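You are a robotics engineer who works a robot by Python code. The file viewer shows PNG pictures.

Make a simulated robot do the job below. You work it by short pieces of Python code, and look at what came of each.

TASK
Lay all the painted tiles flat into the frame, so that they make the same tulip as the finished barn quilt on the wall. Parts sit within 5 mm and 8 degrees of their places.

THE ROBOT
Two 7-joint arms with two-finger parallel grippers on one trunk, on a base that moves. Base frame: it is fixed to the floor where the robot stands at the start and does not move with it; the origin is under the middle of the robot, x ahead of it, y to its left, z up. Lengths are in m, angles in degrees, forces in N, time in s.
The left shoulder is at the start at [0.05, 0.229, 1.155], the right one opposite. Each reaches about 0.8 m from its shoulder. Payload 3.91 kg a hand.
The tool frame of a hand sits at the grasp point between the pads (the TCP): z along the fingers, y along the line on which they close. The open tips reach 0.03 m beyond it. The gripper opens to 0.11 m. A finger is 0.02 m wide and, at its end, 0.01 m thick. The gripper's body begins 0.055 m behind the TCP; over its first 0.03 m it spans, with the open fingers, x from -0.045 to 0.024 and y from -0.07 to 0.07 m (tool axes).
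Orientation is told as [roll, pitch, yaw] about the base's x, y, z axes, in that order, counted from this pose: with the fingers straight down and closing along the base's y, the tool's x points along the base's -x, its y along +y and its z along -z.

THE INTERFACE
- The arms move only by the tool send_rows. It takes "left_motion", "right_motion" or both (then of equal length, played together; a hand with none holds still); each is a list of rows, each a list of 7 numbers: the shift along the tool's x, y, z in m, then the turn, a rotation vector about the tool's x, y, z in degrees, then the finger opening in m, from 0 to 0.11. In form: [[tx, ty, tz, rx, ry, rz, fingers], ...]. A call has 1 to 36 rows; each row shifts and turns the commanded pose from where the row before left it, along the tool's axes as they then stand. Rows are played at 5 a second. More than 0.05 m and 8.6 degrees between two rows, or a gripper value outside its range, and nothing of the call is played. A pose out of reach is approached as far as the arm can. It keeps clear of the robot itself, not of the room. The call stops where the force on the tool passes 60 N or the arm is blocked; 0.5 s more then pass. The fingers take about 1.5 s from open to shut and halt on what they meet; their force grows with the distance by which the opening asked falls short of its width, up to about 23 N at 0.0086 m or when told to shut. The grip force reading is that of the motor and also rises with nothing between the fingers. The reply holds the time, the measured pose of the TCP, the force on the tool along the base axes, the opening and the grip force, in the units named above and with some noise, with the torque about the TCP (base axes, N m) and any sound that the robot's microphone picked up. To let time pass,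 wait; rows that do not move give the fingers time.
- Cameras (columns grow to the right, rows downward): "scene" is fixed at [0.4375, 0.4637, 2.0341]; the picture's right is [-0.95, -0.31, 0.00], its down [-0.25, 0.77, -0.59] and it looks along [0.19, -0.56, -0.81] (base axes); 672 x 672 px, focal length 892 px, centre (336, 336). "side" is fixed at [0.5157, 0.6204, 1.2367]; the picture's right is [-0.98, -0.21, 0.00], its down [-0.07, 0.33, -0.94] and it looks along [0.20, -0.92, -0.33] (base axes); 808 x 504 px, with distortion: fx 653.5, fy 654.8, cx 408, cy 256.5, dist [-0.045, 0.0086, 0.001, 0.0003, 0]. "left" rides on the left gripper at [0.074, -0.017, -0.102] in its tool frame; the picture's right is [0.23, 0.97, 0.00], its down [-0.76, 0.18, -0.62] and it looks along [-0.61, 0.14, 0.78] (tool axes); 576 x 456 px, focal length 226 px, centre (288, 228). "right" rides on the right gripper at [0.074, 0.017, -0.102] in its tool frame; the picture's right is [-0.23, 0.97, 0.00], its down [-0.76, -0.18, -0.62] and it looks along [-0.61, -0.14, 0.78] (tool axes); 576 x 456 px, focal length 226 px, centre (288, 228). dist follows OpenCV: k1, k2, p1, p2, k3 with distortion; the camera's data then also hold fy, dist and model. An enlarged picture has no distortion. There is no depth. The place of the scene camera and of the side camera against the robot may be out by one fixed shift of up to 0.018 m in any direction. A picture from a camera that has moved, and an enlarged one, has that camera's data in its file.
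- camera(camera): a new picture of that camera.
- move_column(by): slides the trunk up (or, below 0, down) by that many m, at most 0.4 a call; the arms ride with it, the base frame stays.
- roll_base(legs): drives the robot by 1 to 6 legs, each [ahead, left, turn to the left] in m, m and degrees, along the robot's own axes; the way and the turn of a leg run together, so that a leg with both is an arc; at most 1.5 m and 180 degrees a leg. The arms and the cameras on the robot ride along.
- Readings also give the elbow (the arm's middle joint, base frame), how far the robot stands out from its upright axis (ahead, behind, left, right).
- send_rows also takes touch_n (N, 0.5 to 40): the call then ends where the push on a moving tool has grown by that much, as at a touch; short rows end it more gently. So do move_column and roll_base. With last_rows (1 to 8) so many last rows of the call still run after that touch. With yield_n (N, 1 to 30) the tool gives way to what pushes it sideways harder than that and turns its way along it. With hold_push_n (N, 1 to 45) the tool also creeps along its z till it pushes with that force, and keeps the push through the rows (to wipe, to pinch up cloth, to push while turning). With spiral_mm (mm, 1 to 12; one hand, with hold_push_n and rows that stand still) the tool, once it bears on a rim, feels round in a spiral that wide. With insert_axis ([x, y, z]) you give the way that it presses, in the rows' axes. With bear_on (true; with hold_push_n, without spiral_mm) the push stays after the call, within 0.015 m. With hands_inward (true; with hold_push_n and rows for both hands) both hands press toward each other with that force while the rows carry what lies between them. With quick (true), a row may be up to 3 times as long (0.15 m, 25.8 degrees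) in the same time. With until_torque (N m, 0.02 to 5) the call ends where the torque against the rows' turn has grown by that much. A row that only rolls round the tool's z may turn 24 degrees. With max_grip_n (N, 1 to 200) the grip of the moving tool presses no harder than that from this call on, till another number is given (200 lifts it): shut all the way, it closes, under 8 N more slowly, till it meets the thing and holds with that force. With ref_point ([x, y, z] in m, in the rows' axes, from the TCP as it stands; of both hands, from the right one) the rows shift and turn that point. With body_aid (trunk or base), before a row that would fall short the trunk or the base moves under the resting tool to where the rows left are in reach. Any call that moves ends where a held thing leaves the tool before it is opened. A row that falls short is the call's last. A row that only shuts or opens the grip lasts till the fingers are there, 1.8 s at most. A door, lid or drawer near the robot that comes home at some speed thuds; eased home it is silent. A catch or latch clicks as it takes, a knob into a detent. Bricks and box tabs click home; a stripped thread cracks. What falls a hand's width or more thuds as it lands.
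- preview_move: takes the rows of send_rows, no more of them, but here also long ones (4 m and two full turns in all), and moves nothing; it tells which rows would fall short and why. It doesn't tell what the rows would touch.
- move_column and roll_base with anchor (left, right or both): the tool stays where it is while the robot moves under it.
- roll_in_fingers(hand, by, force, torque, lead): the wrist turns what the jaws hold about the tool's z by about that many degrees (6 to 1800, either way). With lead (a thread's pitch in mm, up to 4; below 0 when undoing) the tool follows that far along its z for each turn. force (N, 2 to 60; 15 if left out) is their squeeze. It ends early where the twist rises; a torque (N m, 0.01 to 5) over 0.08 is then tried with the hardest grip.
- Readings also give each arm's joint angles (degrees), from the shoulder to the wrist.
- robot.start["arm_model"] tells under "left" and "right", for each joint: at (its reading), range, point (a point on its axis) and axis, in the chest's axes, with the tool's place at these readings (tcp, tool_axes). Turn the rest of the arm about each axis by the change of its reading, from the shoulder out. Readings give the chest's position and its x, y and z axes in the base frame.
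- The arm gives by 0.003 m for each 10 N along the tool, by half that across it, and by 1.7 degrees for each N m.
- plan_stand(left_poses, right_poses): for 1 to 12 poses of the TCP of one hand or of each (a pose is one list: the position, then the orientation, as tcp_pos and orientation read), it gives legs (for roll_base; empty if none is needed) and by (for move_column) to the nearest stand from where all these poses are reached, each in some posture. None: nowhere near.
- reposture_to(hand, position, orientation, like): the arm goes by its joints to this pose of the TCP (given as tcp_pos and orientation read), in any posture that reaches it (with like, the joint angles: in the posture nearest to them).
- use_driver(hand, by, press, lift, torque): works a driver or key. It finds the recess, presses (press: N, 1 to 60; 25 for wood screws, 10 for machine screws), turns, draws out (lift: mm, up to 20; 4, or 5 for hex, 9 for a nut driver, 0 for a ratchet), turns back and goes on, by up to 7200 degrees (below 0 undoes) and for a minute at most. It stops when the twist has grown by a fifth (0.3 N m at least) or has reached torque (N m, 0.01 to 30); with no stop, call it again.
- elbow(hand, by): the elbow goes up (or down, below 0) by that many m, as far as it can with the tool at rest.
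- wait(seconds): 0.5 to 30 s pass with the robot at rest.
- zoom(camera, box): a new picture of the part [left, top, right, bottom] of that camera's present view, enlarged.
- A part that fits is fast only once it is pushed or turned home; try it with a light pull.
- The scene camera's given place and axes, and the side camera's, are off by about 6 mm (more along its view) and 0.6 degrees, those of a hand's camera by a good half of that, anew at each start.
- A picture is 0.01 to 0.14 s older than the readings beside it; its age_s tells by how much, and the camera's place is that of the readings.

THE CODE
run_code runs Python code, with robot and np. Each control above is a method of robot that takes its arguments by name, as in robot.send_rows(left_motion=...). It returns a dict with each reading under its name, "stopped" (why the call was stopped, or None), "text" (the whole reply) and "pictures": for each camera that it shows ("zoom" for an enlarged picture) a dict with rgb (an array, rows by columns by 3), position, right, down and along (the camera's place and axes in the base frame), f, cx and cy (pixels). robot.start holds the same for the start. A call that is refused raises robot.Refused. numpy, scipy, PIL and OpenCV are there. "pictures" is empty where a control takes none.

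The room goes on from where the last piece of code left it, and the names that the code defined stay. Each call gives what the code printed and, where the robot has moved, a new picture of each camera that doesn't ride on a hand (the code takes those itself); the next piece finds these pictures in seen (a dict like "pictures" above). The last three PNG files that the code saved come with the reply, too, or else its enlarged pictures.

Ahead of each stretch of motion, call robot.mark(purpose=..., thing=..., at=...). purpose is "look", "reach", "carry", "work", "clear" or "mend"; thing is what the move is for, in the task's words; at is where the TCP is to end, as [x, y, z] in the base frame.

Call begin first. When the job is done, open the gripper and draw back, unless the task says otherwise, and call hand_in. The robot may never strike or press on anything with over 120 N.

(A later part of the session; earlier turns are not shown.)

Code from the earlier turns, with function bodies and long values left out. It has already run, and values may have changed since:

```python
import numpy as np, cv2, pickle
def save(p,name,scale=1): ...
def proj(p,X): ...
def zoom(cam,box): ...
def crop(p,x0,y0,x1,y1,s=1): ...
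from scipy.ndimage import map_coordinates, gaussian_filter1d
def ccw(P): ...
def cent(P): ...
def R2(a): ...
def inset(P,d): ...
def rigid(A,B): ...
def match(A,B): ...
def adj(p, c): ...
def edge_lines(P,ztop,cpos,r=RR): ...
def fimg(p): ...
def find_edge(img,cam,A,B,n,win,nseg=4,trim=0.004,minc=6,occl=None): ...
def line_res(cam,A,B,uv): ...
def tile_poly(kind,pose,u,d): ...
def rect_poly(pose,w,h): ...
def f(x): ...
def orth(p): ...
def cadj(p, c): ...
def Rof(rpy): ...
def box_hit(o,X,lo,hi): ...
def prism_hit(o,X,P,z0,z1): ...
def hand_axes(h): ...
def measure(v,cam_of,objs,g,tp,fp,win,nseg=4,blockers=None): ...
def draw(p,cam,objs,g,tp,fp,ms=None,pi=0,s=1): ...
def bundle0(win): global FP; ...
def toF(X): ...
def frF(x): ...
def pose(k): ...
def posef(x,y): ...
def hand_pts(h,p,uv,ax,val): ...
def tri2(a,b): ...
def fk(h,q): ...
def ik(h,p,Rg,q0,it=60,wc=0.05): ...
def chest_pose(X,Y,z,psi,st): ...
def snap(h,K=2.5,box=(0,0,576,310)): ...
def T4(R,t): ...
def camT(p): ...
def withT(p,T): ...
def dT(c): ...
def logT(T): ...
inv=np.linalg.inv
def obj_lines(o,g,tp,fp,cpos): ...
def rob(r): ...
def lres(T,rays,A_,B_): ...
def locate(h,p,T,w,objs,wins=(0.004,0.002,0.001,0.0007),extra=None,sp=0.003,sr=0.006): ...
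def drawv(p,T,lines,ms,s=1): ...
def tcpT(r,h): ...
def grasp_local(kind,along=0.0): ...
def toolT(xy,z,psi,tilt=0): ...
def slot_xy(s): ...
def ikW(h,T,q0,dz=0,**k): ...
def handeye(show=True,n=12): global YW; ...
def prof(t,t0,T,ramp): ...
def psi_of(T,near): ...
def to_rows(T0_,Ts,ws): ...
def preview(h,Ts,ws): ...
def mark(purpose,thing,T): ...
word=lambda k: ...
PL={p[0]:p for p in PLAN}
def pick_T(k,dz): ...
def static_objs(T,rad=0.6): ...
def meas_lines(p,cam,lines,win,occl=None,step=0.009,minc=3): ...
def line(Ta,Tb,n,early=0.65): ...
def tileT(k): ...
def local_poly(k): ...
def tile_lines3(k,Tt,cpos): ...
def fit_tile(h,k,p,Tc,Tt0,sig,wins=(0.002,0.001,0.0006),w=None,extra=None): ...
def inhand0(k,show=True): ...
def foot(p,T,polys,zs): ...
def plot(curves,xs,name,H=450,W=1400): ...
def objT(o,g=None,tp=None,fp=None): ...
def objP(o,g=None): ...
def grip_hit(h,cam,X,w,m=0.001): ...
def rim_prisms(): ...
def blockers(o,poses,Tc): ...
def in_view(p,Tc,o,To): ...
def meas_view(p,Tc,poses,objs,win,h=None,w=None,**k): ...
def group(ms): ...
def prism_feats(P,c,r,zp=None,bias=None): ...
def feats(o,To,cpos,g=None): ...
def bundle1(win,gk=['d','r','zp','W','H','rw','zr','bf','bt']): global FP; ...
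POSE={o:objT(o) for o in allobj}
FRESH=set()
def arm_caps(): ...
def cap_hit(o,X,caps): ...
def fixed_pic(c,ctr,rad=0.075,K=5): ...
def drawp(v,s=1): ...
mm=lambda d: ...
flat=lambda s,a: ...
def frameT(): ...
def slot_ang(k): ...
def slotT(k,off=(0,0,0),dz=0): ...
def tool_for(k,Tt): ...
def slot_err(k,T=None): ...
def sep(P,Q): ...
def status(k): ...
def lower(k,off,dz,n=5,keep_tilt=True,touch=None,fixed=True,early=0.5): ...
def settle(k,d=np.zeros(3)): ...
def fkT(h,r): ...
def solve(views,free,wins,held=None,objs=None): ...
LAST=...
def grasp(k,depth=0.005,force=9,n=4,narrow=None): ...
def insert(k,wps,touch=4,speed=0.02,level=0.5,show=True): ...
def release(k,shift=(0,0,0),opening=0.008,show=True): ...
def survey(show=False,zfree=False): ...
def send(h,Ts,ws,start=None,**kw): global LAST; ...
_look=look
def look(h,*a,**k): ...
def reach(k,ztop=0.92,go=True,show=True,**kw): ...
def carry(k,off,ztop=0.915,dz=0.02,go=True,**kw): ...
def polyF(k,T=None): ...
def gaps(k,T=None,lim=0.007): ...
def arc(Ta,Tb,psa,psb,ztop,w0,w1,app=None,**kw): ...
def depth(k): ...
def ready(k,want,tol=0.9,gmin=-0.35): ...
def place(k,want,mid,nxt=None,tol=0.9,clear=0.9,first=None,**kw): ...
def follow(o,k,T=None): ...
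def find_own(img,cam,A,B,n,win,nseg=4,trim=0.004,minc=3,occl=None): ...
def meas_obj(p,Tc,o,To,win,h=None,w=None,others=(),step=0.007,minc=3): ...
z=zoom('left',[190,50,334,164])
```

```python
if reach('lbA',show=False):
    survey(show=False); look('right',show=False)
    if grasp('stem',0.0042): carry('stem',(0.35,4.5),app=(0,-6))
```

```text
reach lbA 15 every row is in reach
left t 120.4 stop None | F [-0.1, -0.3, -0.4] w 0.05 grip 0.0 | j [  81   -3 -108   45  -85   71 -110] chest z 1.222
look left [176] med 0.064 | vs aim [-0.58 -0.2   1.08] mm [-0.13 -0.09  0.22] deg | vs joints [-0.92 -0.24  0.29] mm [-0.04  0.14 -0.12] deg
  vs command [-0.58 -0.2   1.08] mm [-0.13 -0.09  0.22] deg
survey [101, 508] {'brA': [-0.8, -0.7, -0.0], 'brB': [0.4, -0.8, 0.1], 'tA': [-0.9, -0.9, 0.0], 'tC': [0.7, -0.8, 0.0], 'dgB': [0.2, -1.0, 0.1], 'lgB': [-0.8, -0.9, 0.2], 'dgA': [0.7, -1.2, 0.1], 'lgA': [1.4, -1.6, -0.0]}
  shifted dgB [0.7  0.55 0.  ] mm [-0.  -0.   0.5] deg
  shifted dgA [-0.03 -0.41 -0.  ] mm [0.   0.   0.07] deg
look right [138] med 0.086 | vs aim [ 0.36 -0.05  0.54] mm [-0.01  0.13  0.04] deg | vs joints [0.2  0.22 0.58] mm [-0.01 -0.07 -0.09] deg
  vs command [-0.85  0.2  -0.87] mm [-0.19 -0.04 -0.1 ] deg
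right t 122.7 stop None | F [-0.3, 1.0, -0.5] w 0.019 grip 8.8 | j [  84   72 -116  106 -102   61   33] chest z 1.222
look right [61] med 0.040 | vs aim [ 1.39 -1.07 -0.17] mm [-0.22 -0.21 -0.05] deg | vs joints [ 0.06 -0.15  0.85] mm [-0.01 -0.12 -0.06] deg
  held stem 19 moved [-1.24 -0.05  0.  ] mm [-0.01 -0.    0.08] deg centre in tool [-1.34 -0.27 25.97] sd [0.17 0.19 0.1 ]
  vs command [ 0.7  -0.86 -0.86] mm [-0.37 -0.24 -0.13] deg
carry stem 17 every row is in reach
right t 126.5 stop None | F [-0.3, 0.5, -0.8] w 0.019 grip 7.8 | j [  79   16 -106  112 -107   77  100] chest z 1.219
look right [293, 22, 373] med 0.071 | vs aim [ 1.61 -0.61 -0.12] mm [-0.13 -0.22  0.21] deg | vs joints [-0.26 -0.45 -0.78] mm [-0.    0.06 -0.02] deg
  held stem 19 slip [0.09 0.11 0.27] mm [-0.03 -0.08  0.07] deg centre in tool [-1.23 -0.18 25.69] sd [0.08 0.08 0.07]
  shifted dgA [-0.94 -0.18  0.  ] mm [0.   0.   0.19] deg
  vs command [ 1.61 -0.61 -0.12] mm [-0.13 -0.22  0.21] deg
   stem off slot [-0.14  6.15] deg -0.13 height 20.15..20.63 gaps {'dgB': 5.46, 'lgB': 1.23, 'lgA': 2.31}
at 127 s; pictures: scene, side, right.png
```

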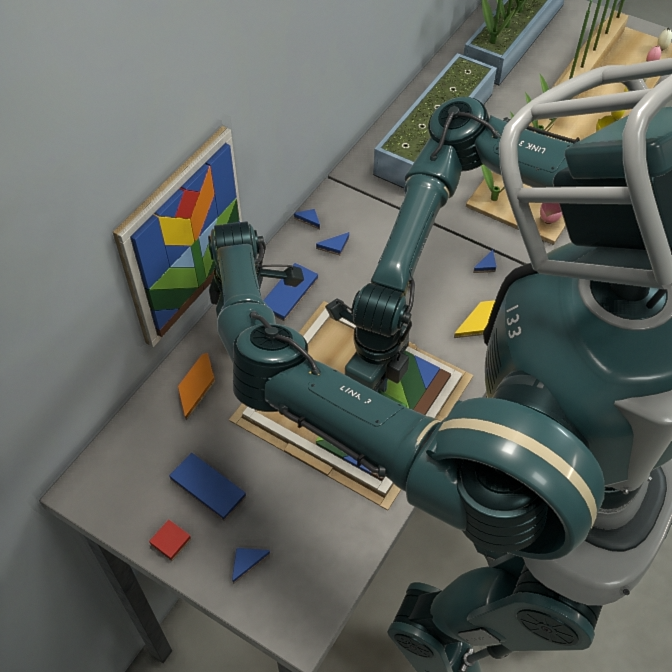

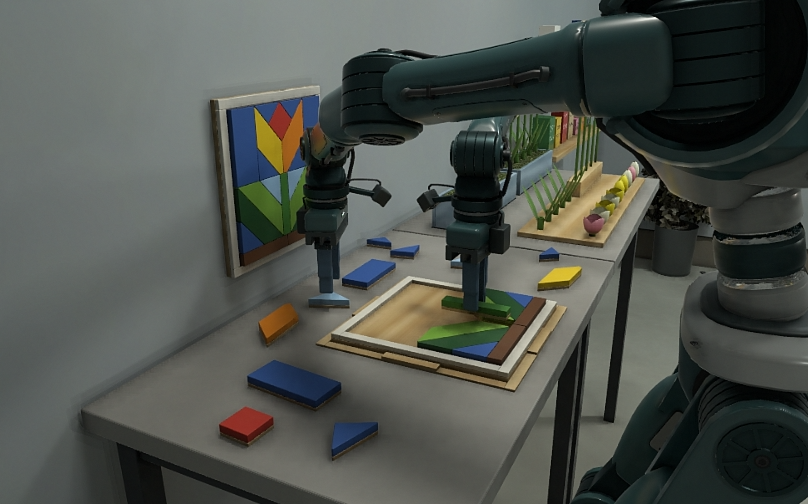

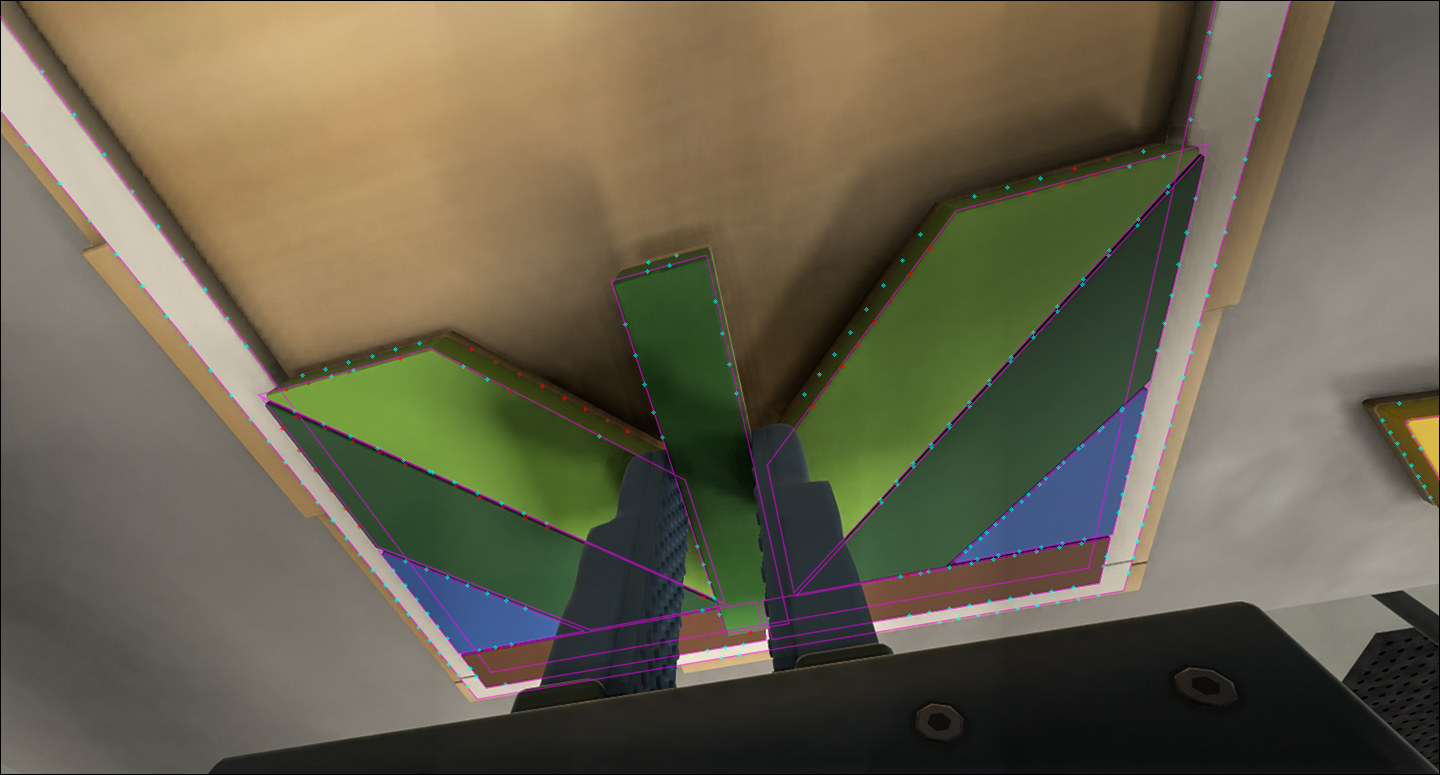

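```python
def place(k,want,mid,tol=1.0,clear=1.3,first=None,gmin=-0.6,**kw):
    hgt=depth(k)+clear; e,z,t=slot_err(k); e=e[:2]*1000; want=np.array(want,float); m=want+mid; a=first if first is not None else e+(m-e)*0.45
    insert(k,[(a[0],a[1],0,13),(m[0],m[1],0,hgt+0.9),(want[0],want[1],0,hgt)],level=0.8,**kw)
    F=np.array(LAST[PL[k][1]+'_ft_force'])
    if ready(k,want,tol,gmin):
        e=slot_err(k)[0][:2]*1000; back=np.array(mid)/np.linalg.norm(mid)*0.7 if np.linalg.norm(F[:2])>2 else np.zeros(2)
        release(k,(back[0],back[1],0.5 if F[2]>2 else 0)); return True
place('stem',(0.3,-1.0),(0,1.6),first=(0.3,3.6))
```

```text
right t 128.2 stop None | F [2.3, -0.4, 0.6] w 0.019 grip 8.3 | j [  77   16 -108  112 -110   76  102] chest z 1.2191
look right [266, 21, 343] med 0.057 | vs aim [-0.23  0.18 -0.65] mm [0.08 0.31 0.09] deg | vs joints [ 0.11 -0.49 -0.23] mm [ 0.02 -0.05  0.03] deg
  held stem 20 slip [ 0.26 -0.02  0.14] mm [-0.02 -0.07  0.36] deg centre in tool [-1.25  0.08 25.55] sd [0.09 0.09 0.07]
  shifted dgB [-0.49  0.02  0.01] mm [0.   0.   0.15] deg
  vs command [ 1.01 -0.3  -0.76] mm [-0.02  0.14  0.26] deg
   stem off slot [ 0.66 -1.12] deg 0.27 height 6.17..6.60 gaps {'brA': 0.28, 'brB': 0.51, 'dgB': 2.3, 'lgB': 2.3, 'dgA': 2.12, 'lgA': 1.12}
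  ready True
right t 129.3 stop None | F [0.6, -0.4, 0.6] w 0.0268 grip 0.1 | j [  77   16 -108  112 -110   76  102] chest z 1.219
look right [284, 21, 349] med 0.064 | vs aim [-1.46  0.12  0.32] mm [-0.07  0.08 -0.03] deg | vs joints [-0.23 -0.35 -0.4 ] mm [-0.07  0.02  0.02] deg
  shifted stem [-0.16 -0.41 -0.  ] mm [0.   0.   0.11] deg
  vs command [-0.65 -0.13 -0.29] mm [-0.09  0.19  0.17] deg
   stem off slot [ 0.5  -1.18] deg 0.38 height -0.01..0.00 gaps {'brA': 0.19, 'brB': 0.43, 'dgB': 2.33, 'lgB': 2.03, 'dgA': 2.14, 'lgA': 1.07}
at 129 s; pictures: scene, side, right.png
```

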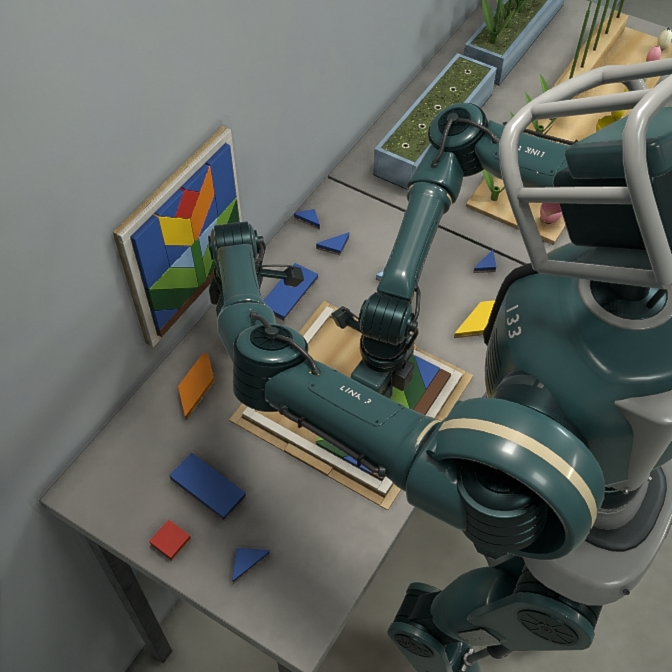

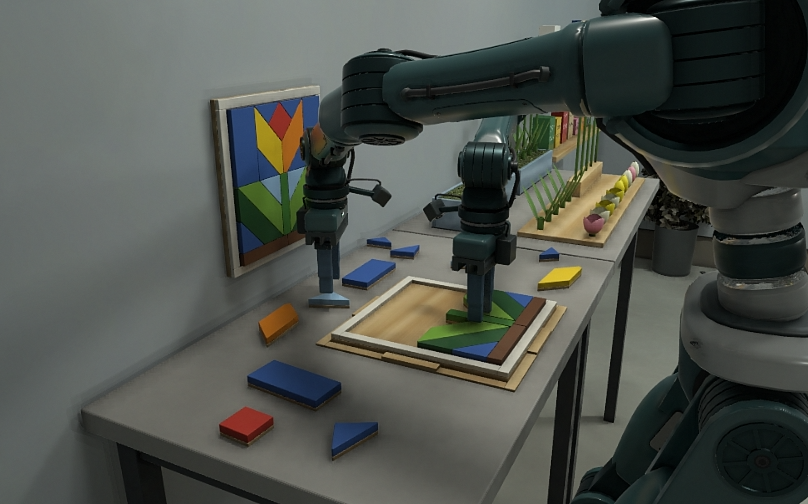

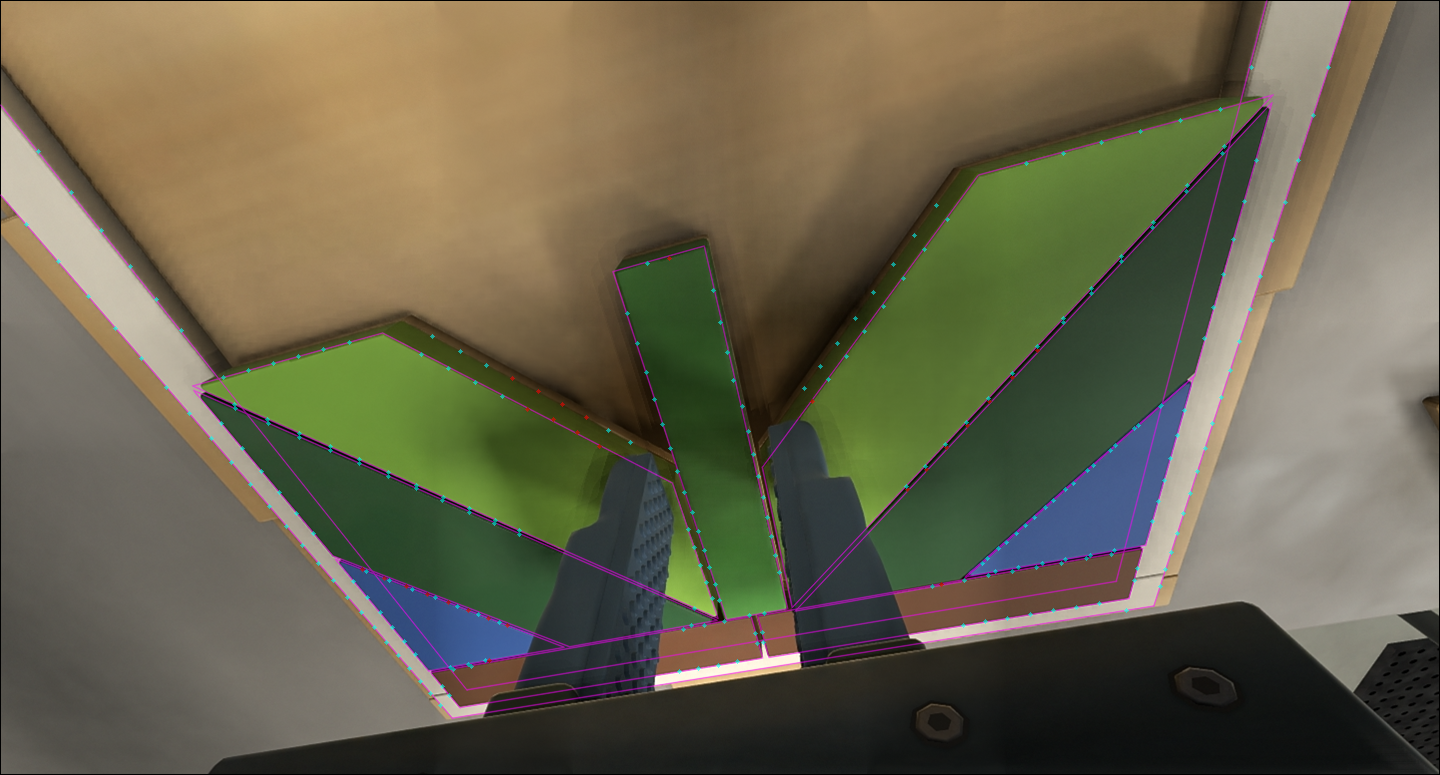

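```python
if reach('lbB',show=False):
    look('left',show=False)
    if grasp('lbA',0.0044): carry('lbA',(-2.0,4.0),app=(2,-6))
```

```text
reach lbB 14 every row is in reach
right t 132.5 stop None | F [-0.7, -0.1, -0.5] w 0.0498 grip 0.1 | j [  83   55 -110  105 -101   67   39] chest z 1.2242
look right [177] med 0.065 | vs aim [2.43 0.19 0.85] mm [ 0.16 -0.15  0.  ] deg | vs joints [ 0.96 -0.03  0.53] mm [-0.02 -0.01 -0.17] deg
  shifted dgA [ 0.67  0.44 -0.  ] mm [ 0.    0.   -0.12] deg
  shifted lgA [ 0.25  0.34 -0.  ] mm [-0.   -0.   -0.01] deg
  vs command [2.43 0.19 0.85] mm [ 0.16 -0.15  0.  ] deg
look left [178] med 0.057 | vs aim [ 0.22  0.23 -0.54] mm [ 0.03 -0.08  0.02] deg | vs joints [-1.54 -0.4   0.76] mm [ 0.07  0.   -0.08] deg
  vs command [-0.24  0.07  0.33] mm [-0.07 -0.15  0.2 ] deg
left t 135.0 stop None | F [-1.5, 0.8, 0.5] w 0.0339 grip 8.7 | j [  79   -4 -110   42  -83   69 -112] chest z 1.2242
look left [154] med 0.044 | vs aim [ 0.18  0.05 -1.17] mm [-0.08  0.29 -0.23] deg | vs joints [-1.24 -0.13  1.35] mm [-0.09  0.11 -0.02] deg
  held lbA 22 moved [-0.38 -0.25  0.03] mm [-0.01  0.01  0.15] deg centre in tool [-0.24  5.25 26.74] sd [0.1  0.07 0.1 ]
  vs command [-0.06  0.12 -0.91] mm [-0.14  0.17 -0.07] deg
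carry lbA 13 every row is in reach
left t 137.9 stop None | F [0.1, 0.5, -0.2] w 0.0338 grip 8.6 | j [  90   14 -117  107  -99   64  -41] chest z 1.2212
look left [319, 37, 394] med 0.030 | vs aim [ 0.65 -1.1   0.73] mm [0.19 0.13 0.12] deg | vs joints [-0.64 -0.93 -0.88] mm [-0.03 -0.04 -0.11] deg
  held lbA 22 slip [-0.03  0.06 -0.02] mm [ 0.04  0.08 -0.04] deg centre in tool [-0.18  5.27 26.76] sd [0.09 0.09 0.1 ]
  shifted lgA [-0.25 -0.25 -0.  ] mm [-0.    0.   -0.01] deg
  vs command [ 0.65 -1.1   0.73] mm [0.19 0.13 0.12] deg
   lbA off slot [-0.59  4.29] deg -0.14 height 19.07..19.33 gaps {'lgB': 4.45, 'stem': 1.82}
at 138 s; pictures: scene, side, left.png
```

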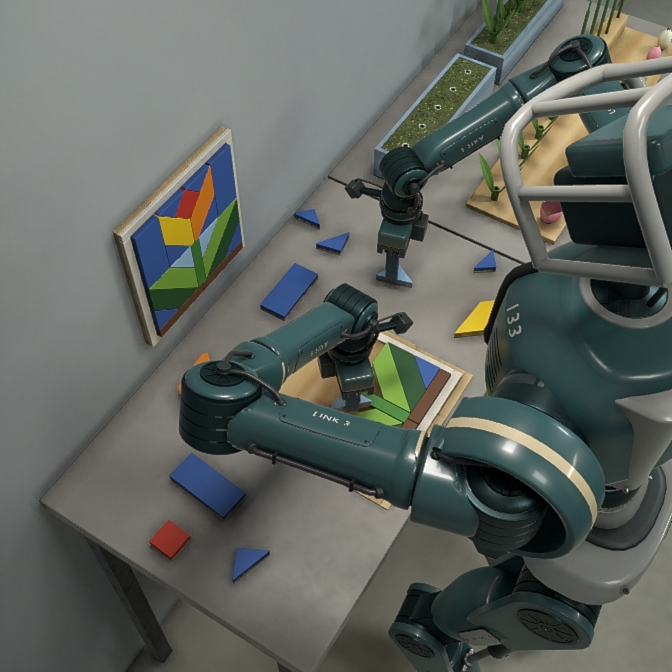

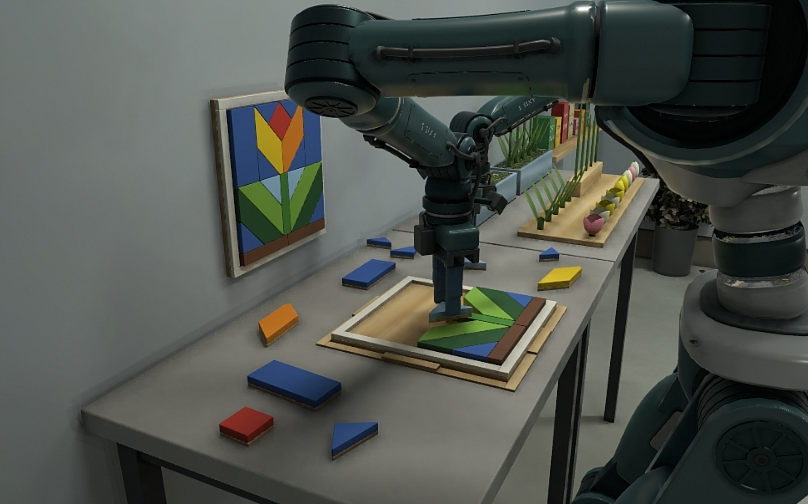

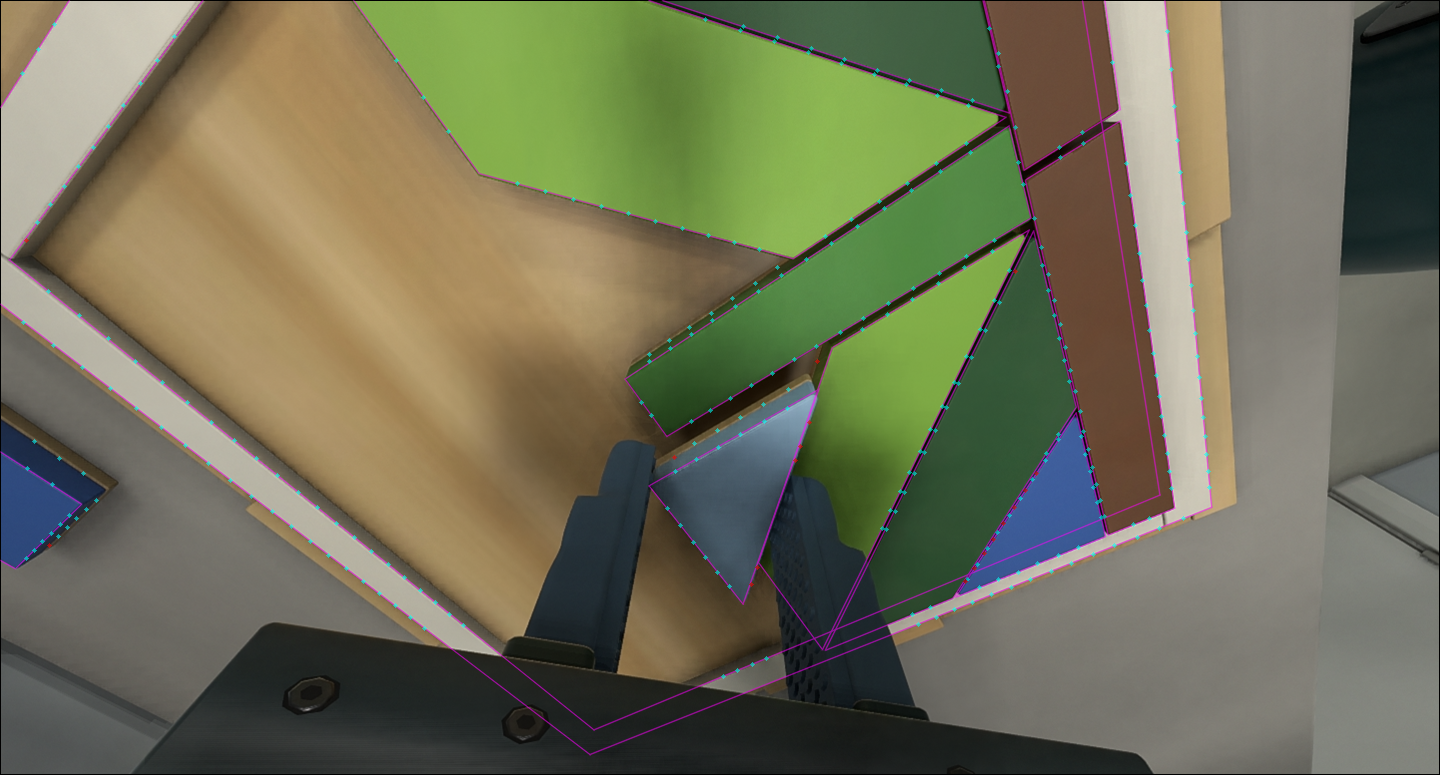

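```python
if place('lbA',(-0.3,-1.8),(-0.2,1.7),show=False):
    if reach('rectA',show=False):
        survey()
        if grasp('rectA',0.0055): carry('rectA',(4.5,0.2),app=(-6,0))
```

```text
left t 139.6 stop None | F [1.2, -1.2, 0.8] w 0.0338 grip 9.0 | j [  88   14 -118  107 -101   64  -39] chest z 1.2212
look left [258, 34, 372] med 0.031 | vs aim [-0.04  0.98 -0.28] mm [ 0.09 -0.14 -0.1 ] deg | vs joints [-1.   -1.52 -0.98] mm [ 0.08 -0.07 -0.18] deg
  held lbA 22 slip [0.49 0.01 0.08] mm [-0.02 -0.07  0.01] deg centre in tool [-0.52  5.62 26.68] sd [0.09 0.08 0.12]
  shifted lgB [0.49 0.78 0.  ] mm [ 0.    0.   -0.14] deg
  vs command [0.5  0.06 0.31] mm [ 0.25 -0.04 -0.01] deg
   lbA off slot [-1.54 -2.41] deg 0.12 height 4.77..4.97 gaps {'lgB': 0.1, 'stem': 2.69}
  ready False
at 140 s; pictures: scene, side, 803_zoom.png, 804_zoom.png, 805_zoom.png
```

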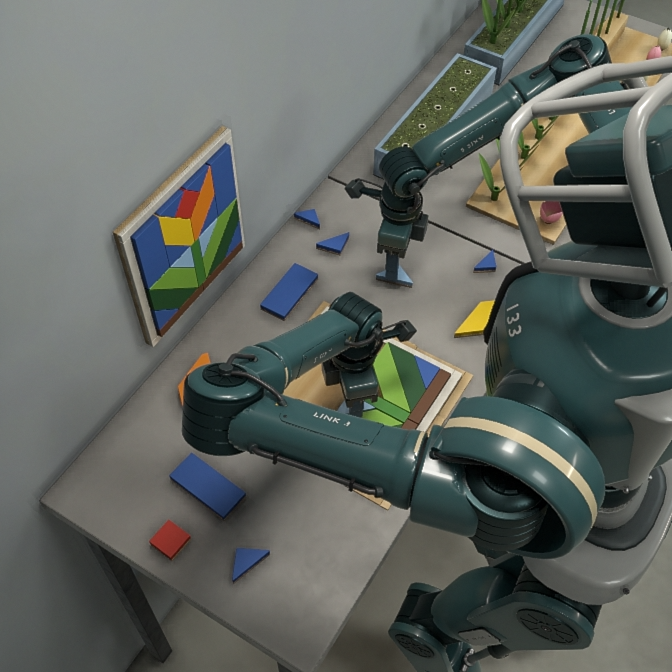

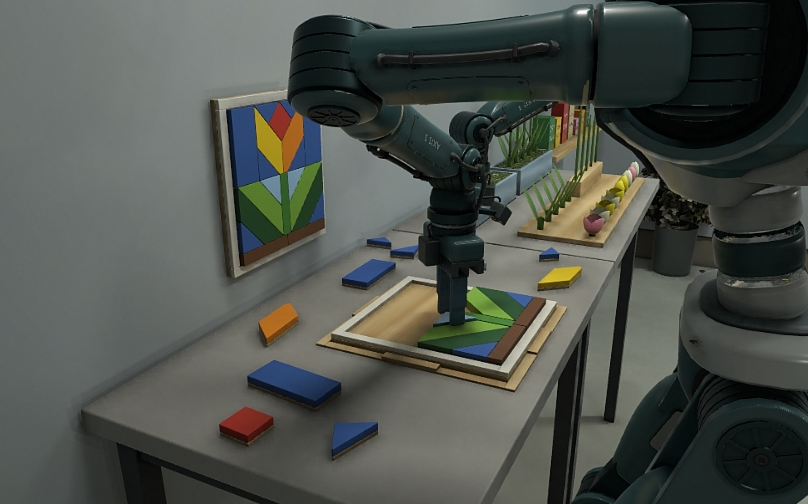

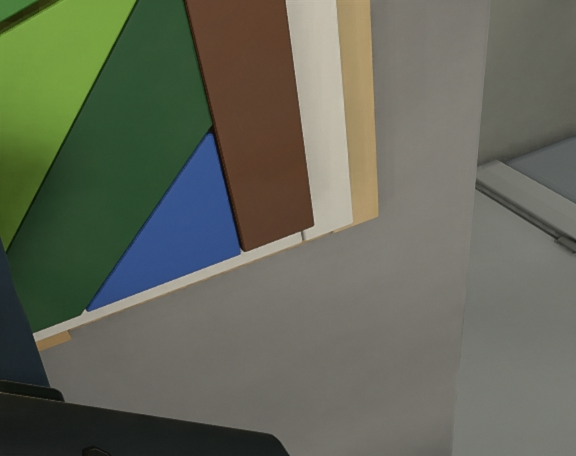

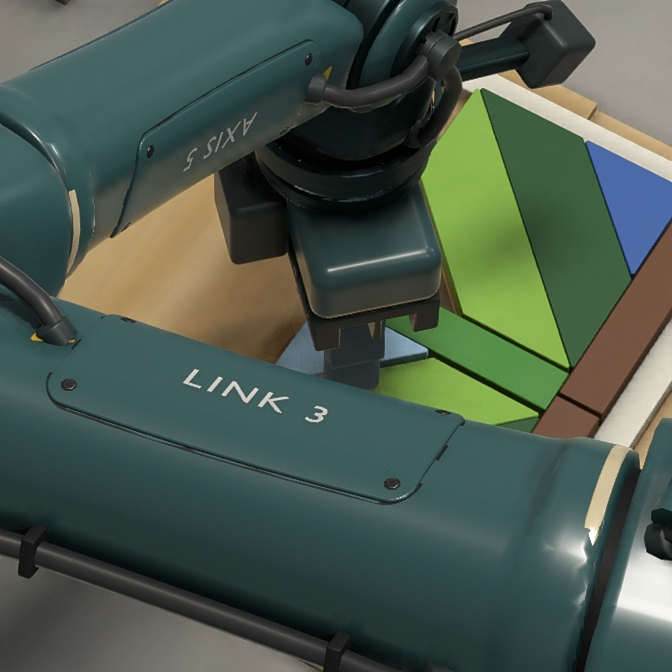

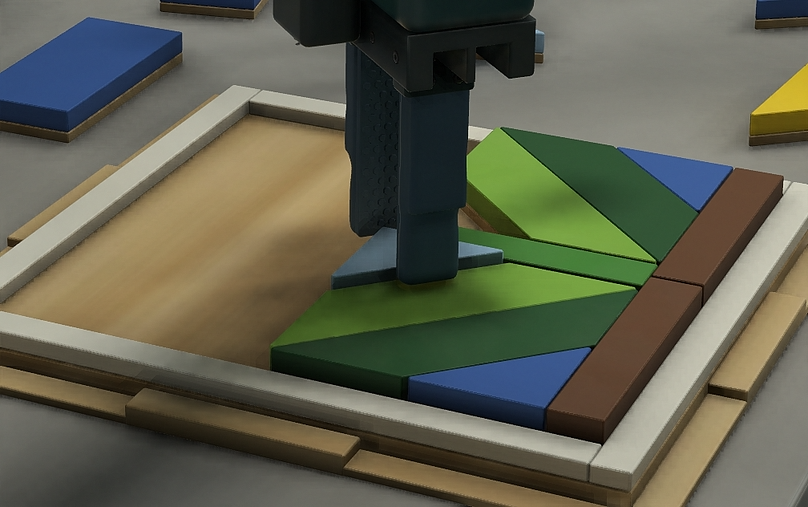

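```python
release('lbA',(1.3,0.5,0),show=False)
if reach('rectA',show=False):
    survey()
    if grasp('rectA',0.0055): carry('rectA',(4.5,0.0),app=(-6,0))
```

```text
left t 140.7 stop None | F [0.1, -0.3, 0.4] w 0.0438 grip 0.1 | j [  88   13 -118  107 -101   64  -39] chest z 1.2212
look left [275, 33, 372] med 0.028 | vs aim [0.95 0.21 0.44] mm [-0.14  0.    0.01] deg | vs joints [-0.55 -1.27 -0.78] mm [ 0.08  0.01 -0.13] deg
  shifted lbA [-1.59 -0.39 -0.  ] mm [ 0.   -0.   -0.23] deg
  vs command [1.35 0.26 0.69] mm [ 0.06 -0.03  0.  ] deg
   lbA off slot [ 0.72 -1.76] deg -0.11 height -0.00..0.01 gaps {'lgB': 2.14, 'stem': 0.53}
reach rectA 13 every row is in reach
left t 143.6 stop None | F [0.3, -0.3, 0.0] w 0.0649 grip 0.0 | j [  92   45 -121   96  -92   60 -135] chest z 1.2251
look left [115] med 0.029 | vs aim [-1.1   1.42  0.33] mm [0.18 0.   0.2 ] deg | vs joints [ 0.49 -0.56 -0.48] mm [ 0.22 -0.04  0.09] deg
  vs command [-1.1   1.42  0.33] mm [0.18 0.   0.2 ] deg
survey [392, 553] {'brA': [-0.6, -0.7, -0.0], 'brB': [0.3, -0.8, 0.1], 'tA': [-0.8, -1.0, 0.0], 'tC': [0.8, -0.8, 0.0], 'dgB': [-0.3, -1.1, 0.0], 'lgB': [-1.0, -1.9, 0.1], 'dgA': [0.9, -2.3, 0.1], 'lgA': [1.3, -1.8, -0.0], 'stem': [0.5, -1.1, -0.0], 'lbA': [0.9, -1.9, -0.1]}
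  shifted dgB [ 0.29  0.33 -0.01] mm [-0.   0.  -0.1] deg
  shifted dgA [-0.54 -0.06  0.  ] mm [0.   0.   0.06] deg
left t 145.8 stop None | F [-0.5, 0.8, 0.0] w 0.0491 grip 8.3 | j [  89   43 -122   94  -94   58 -134] chest z 1.2251
look left [98] med 0.026 | vs aim [ 0.64 -2.04 -0.39] mm [ 0.11 -0.03 -0.36] deg | vs joints [ 1.15 -0.05  0.32] mm [0.16 0.05 0.01] deg
  held rectA 37 moved [-2.27 -0.07 -0.03] mm [-0.1   0.    0.58] deg centre in tool [-0.69 -0.19 24.92] sd [0.1  0.08 0.08]
  vs command [-0.23 -0.96 -0.13] mm [ 0.25 -0.03 -0.2 ] deg
carry rectA 13 every row is in reach
left t 148.7 stop None | F [0.8, -0.6, -0.1] w 0.049 grip 7.4 | j [  89   23 -117  100  -96   63 -102] chest z 1.2282
look left [213, 11, 227] med 0.033 | vs aim [1.02 0.35 0.46] mm [0.22 0.   0.18] deg | vs joints [-0.03 -0.82 -0.24] mm [-0.   -0.04 -0.06] deg
  held rectA 37 slip [0.06 0.01 0.07] mm [ 0.1  -0.06 -0.11] deg centre in tool [-0.68 -0.13 24.85] sd [0.06 0.06 0.06]
  shifted dgB [-0.57  0.05 -0.  ] mm [-0.    0.    0.06] deg
  shifted lgB [-0.07  0.41 -0.  ] mm [-0.   -0.   -0.06] deg
  vs command [1.02 0.35 0.46] mm [0.22 0.   0.18] deg
   rectA off slot [ 4.26 -1.06] deg -0.29 height 19.44..19.78 gaps {'rimL': 4.68, 'rimF': 1.64, 'dgB': 4.48, 'lgB': 1.84, 'lbA': 1.52}
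at 149 s; pictures: scene, side, left.png
```

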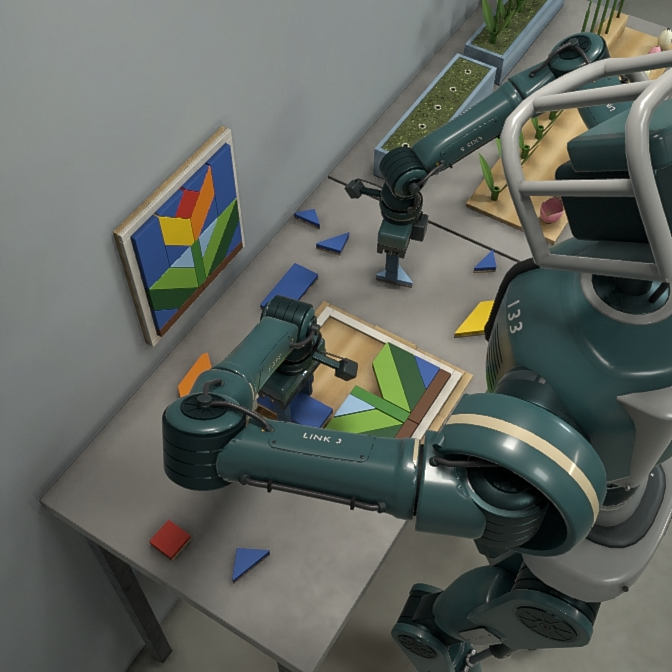

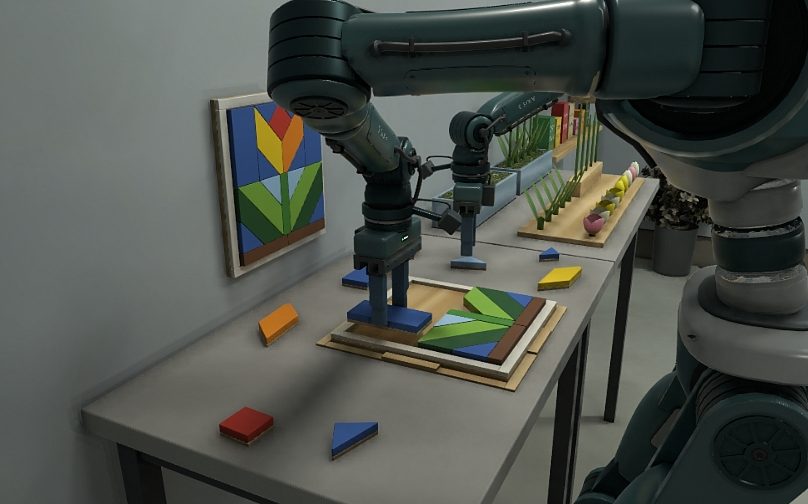

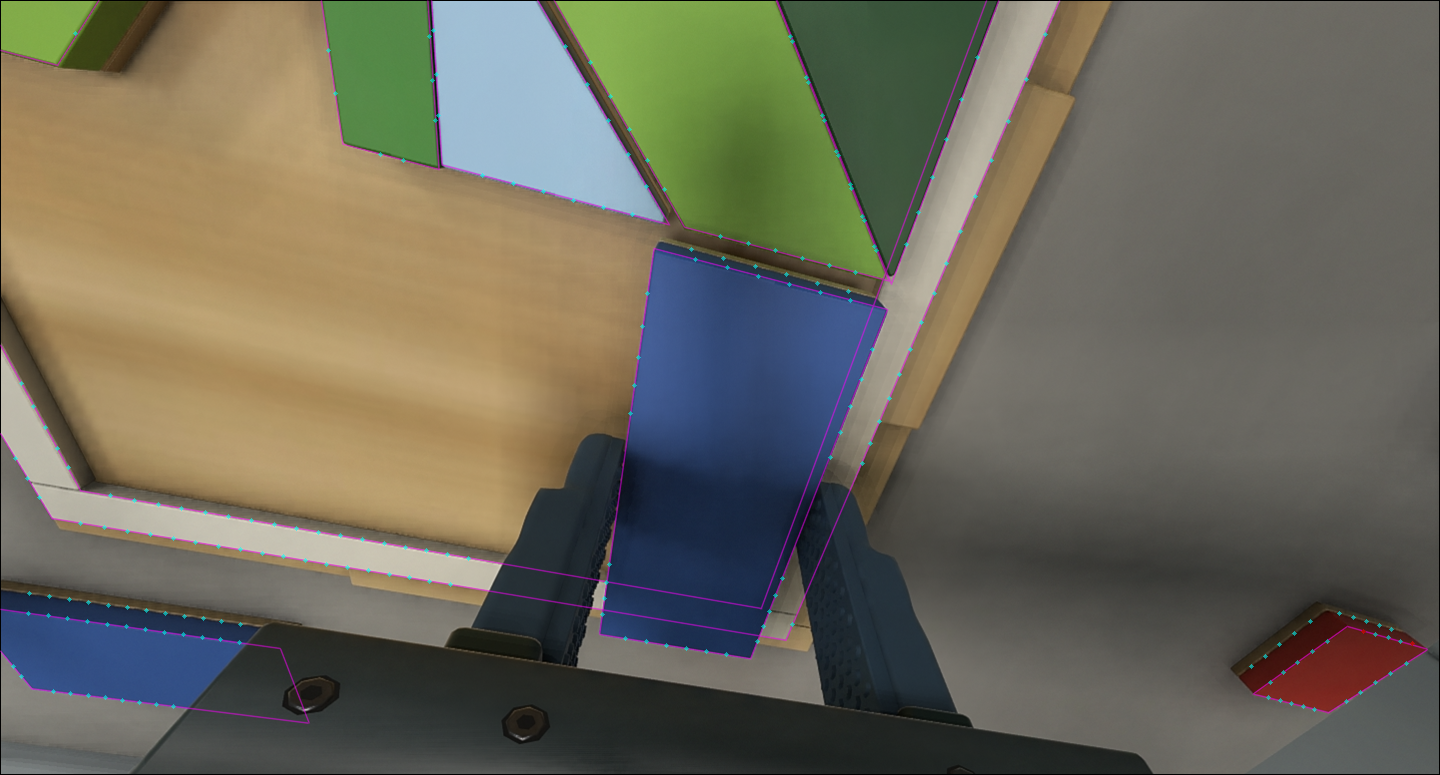

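```python
insert('rectA',[(3.0,-0.9,0,13),(1.6,-0.8,0,5),(-0.8,-0.7,0,0.7)],level=0.8);
```

```text
left t 150.5 stop None | F [0.2, -0.7, -0.6] w 0.049 grip 8.5 | j [  87   23 -118   99  -98   62 -102] chest z 1.2282
look left [193, 3, 176] med 0.028 | vs aim [-0.53 -0.05 -1.55] mm [-0.12 -0.4  -0.13] deg | vs joints [ 0.19 -0.73 -0.7 ] mm [ 0.13 -0.06 -0.09] deg
  held rectA 37 slip [-0.01  0.21  0.21] mm [-0.   -0.15 -0.07] deg centre in tool [-0.48 -0.14 24.64] sd [0.06 0.08 0.06]
  vs command [ 0.28  0.18 -1.17] mm [ 0.05 -0.4   0.01] deg
   rectA off slot [-0.76 -0.22] deg 0.05 height 2.02..2.93 gaps {'rimL': -0.1, 'rimF': 0.9, 'dgB': 2.0, 'lgB': 2.63, 'lbA': 2.77}
at 151 s; pictures: scene, side, left.png
```

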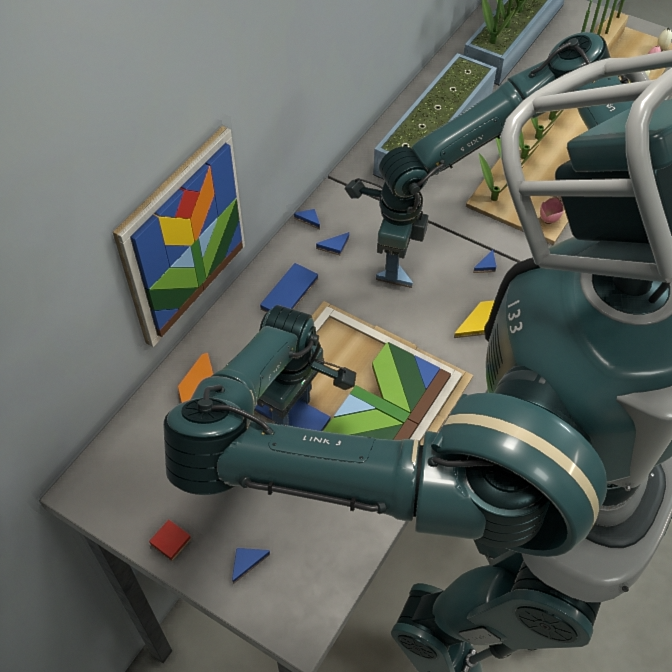

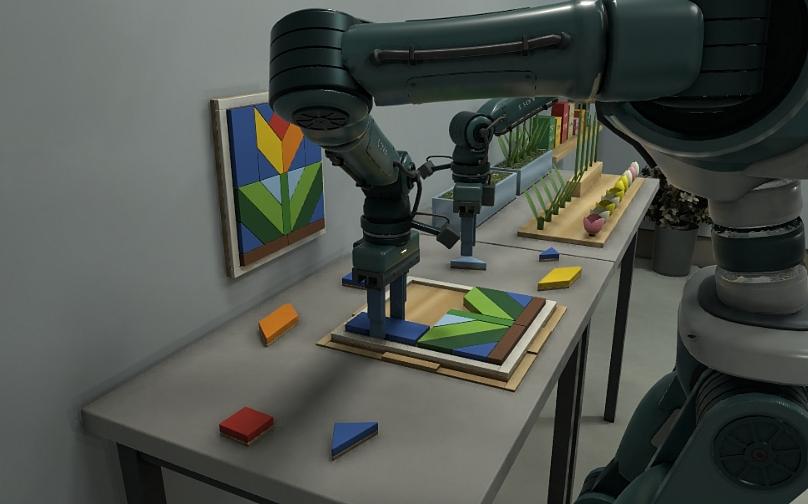

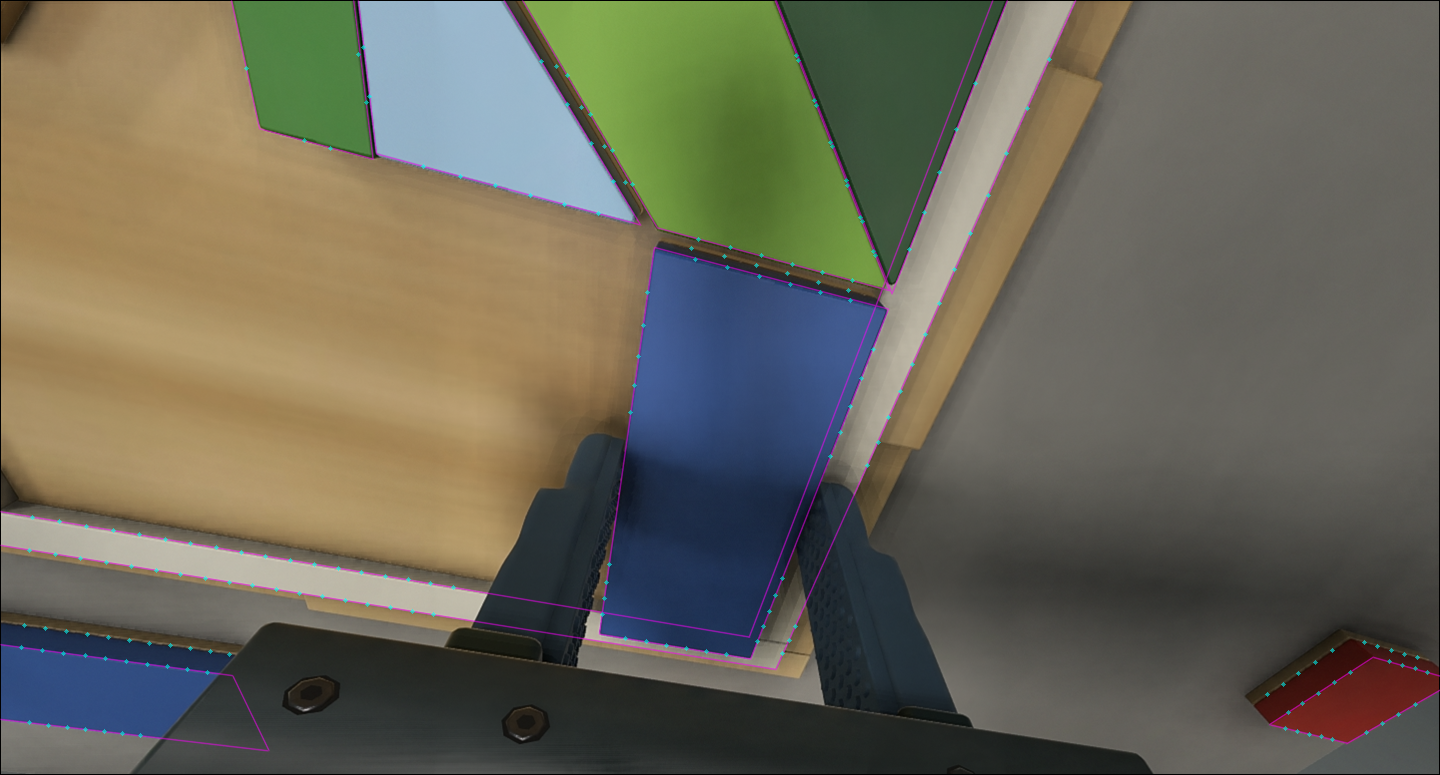

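```python
release('rectA',(0,0,-1.7),show=False)
if reach('tB',show=False):
    survey(); look('right',show=False)
    if grasp('lbB',0.0044): carry('lbB',(2.4,4.0),app=(-2,-6))
```

```text
left t 151.4 stop None | F [-0.1, 0.6, 0.1] w 0.0568 grip 0.0 | j [  87   22 -118   98  -98   62 -102] chest z 1.2282
look left [210, 3, 180] med 0.035 | vs aim [-0.04 -0.08  0.39] mm [-0.52  0.28 -0.07] deg | vs joints [-0.08 -0.53 -0.02] mm [ 0.04 -0.1  -0.07] deg
  vs command [ 0.17  0.06 -0.55] mm [-0.48 -0.04 -0.06] deg
   rectA off slot [-0.82 -0.24] deg 0.00 height 0.01..0.02 gaps {'rimL': -0.12, 'rimF': 0.94, 'dgB': 1.96, 'lgB': 2.5, 'lbA': 2.72}
reach tB 16 every row is in reach
left t 155.0 stop None | F [0.9, 0.4, -0.4] w 0.0501 grip 0.2 | j [  95   68 -126  119 -105   62  -53] chest z 1.2208
look left [49] med 0.048 | vs aim [-1.77 -1.46 -1.42] mm [0.21 0.08 0.06] deg | vs joints [-0.23  0.35  1.1 ] mm [ 0.24 -0.01 -0.04] deg
  vs command [-1.77 -1.46 -1.42] mm [0.21 0.08 0.06] deg
survey [519, 470] {'brA': [-0.6, -0.8, -0.0], 'brB': [0.3, -0.8, 0.1], 'tA': [-0.6, -0.9, 0.0], 'tC': [0.8, -0.8, 0.0], 'dgB': [-0.5, -0.9, 0.0], 'lgB': [-0.9, -1.9, 0.0], 'dgA': [0.8, -2.3, 0.1], 'lgA': [1.3, -1.8, -0.0], 'stem': [0.5, -1.0, -0.1], 'lbA': [0.9, -1.9, -0.0], 'rectA': [-0.8, -0.0, -0.0]}
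  shifted dgB [ 0.41  0.06 -0.01] mm [-0.    0.   -0.01] deg
look right [174] med 0.055 | vs aim [ 0.14 -0.42  0.33] mm [-0.04 -0.04  0.02] deg | vs joints [0.11 0.5  0.76] mm [-0.17 -0.   -0.11] deg
  shifted dgA [ 0.57  0.35 -0.  ] mm [0.   0.   0.03] deg
  shifted lgA [ 0.27  0.27 -0.  ] mm [-0.   -0.   -0.03] deg
  vs command [ 2.09 -0.27  1.01] mm [ 0.09 -0.16  0.02] deg
right t 157.4 stop None | F [0.0, -0.5, -0.6] w 0.0339 grip 7.8 | j [  81   54 -111  105 -103   65   39] chest z 1.2208
look right [108] med 0.063 | vs aim [-2.01  0.26 -0.83] mm [-0.36 -0.08 -0.3 ] deg | vs joints [ 0.17 -0.65  0.48] mm [-0.04 -0.02 -0.18] deg
  held lbB 23 moved [-0.24 -0.57  0.03] mm [-0.04  0.    0.64] deg centre in tool [ 2.31 -5.62 26.36] sd [0.24 0.31 0.1 ]
  vs command [-0.39  0.02 -0.03] mm [-0.28 -0.21 -0.28] deg
carry lbB 23 every row is in reach
right t 162.3 stop None | F [0.4, -1.2, -0.5] w 0.0339 grip 8.3 | j [  85   20 -111  110 -103   70  -40] chest z 1.2205
look right [348, 225, 309] med 0.037 | vs aim [-0.33 -0.07 -1.25] mm [-0.12  0.06  0.02] deg | vs joints [-0.35 -0.23  1.62] mm [ 0.03  0.13 -0.08] deg
  held lbB 23 slip [ 0.16 -0.07  0.26] mm [-0.06  0.07 -0.16] deg centre in tool [ 2.47 -5.69 26.1 ] sd [0.08 0.09 0.1 ]
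  shifted dgA [ 0.33 -0.08  0.  ] mm [-0.    0.   -0.15] deg
  shifted lgA [-0.34 -0.29 -0.  ] mm [-0.  0.  0.] deg
  vs command [-0.33 -0.07 -1.25] mm [-0.12  0.06  0.02] deg
   lbB off slot [2.57 4.04] deg -0.17 height 21.43..21.58 gaps {'lgA': 3.77, 'stem': 2.61}
at 162 s; pictures: scene, side, right.png
```

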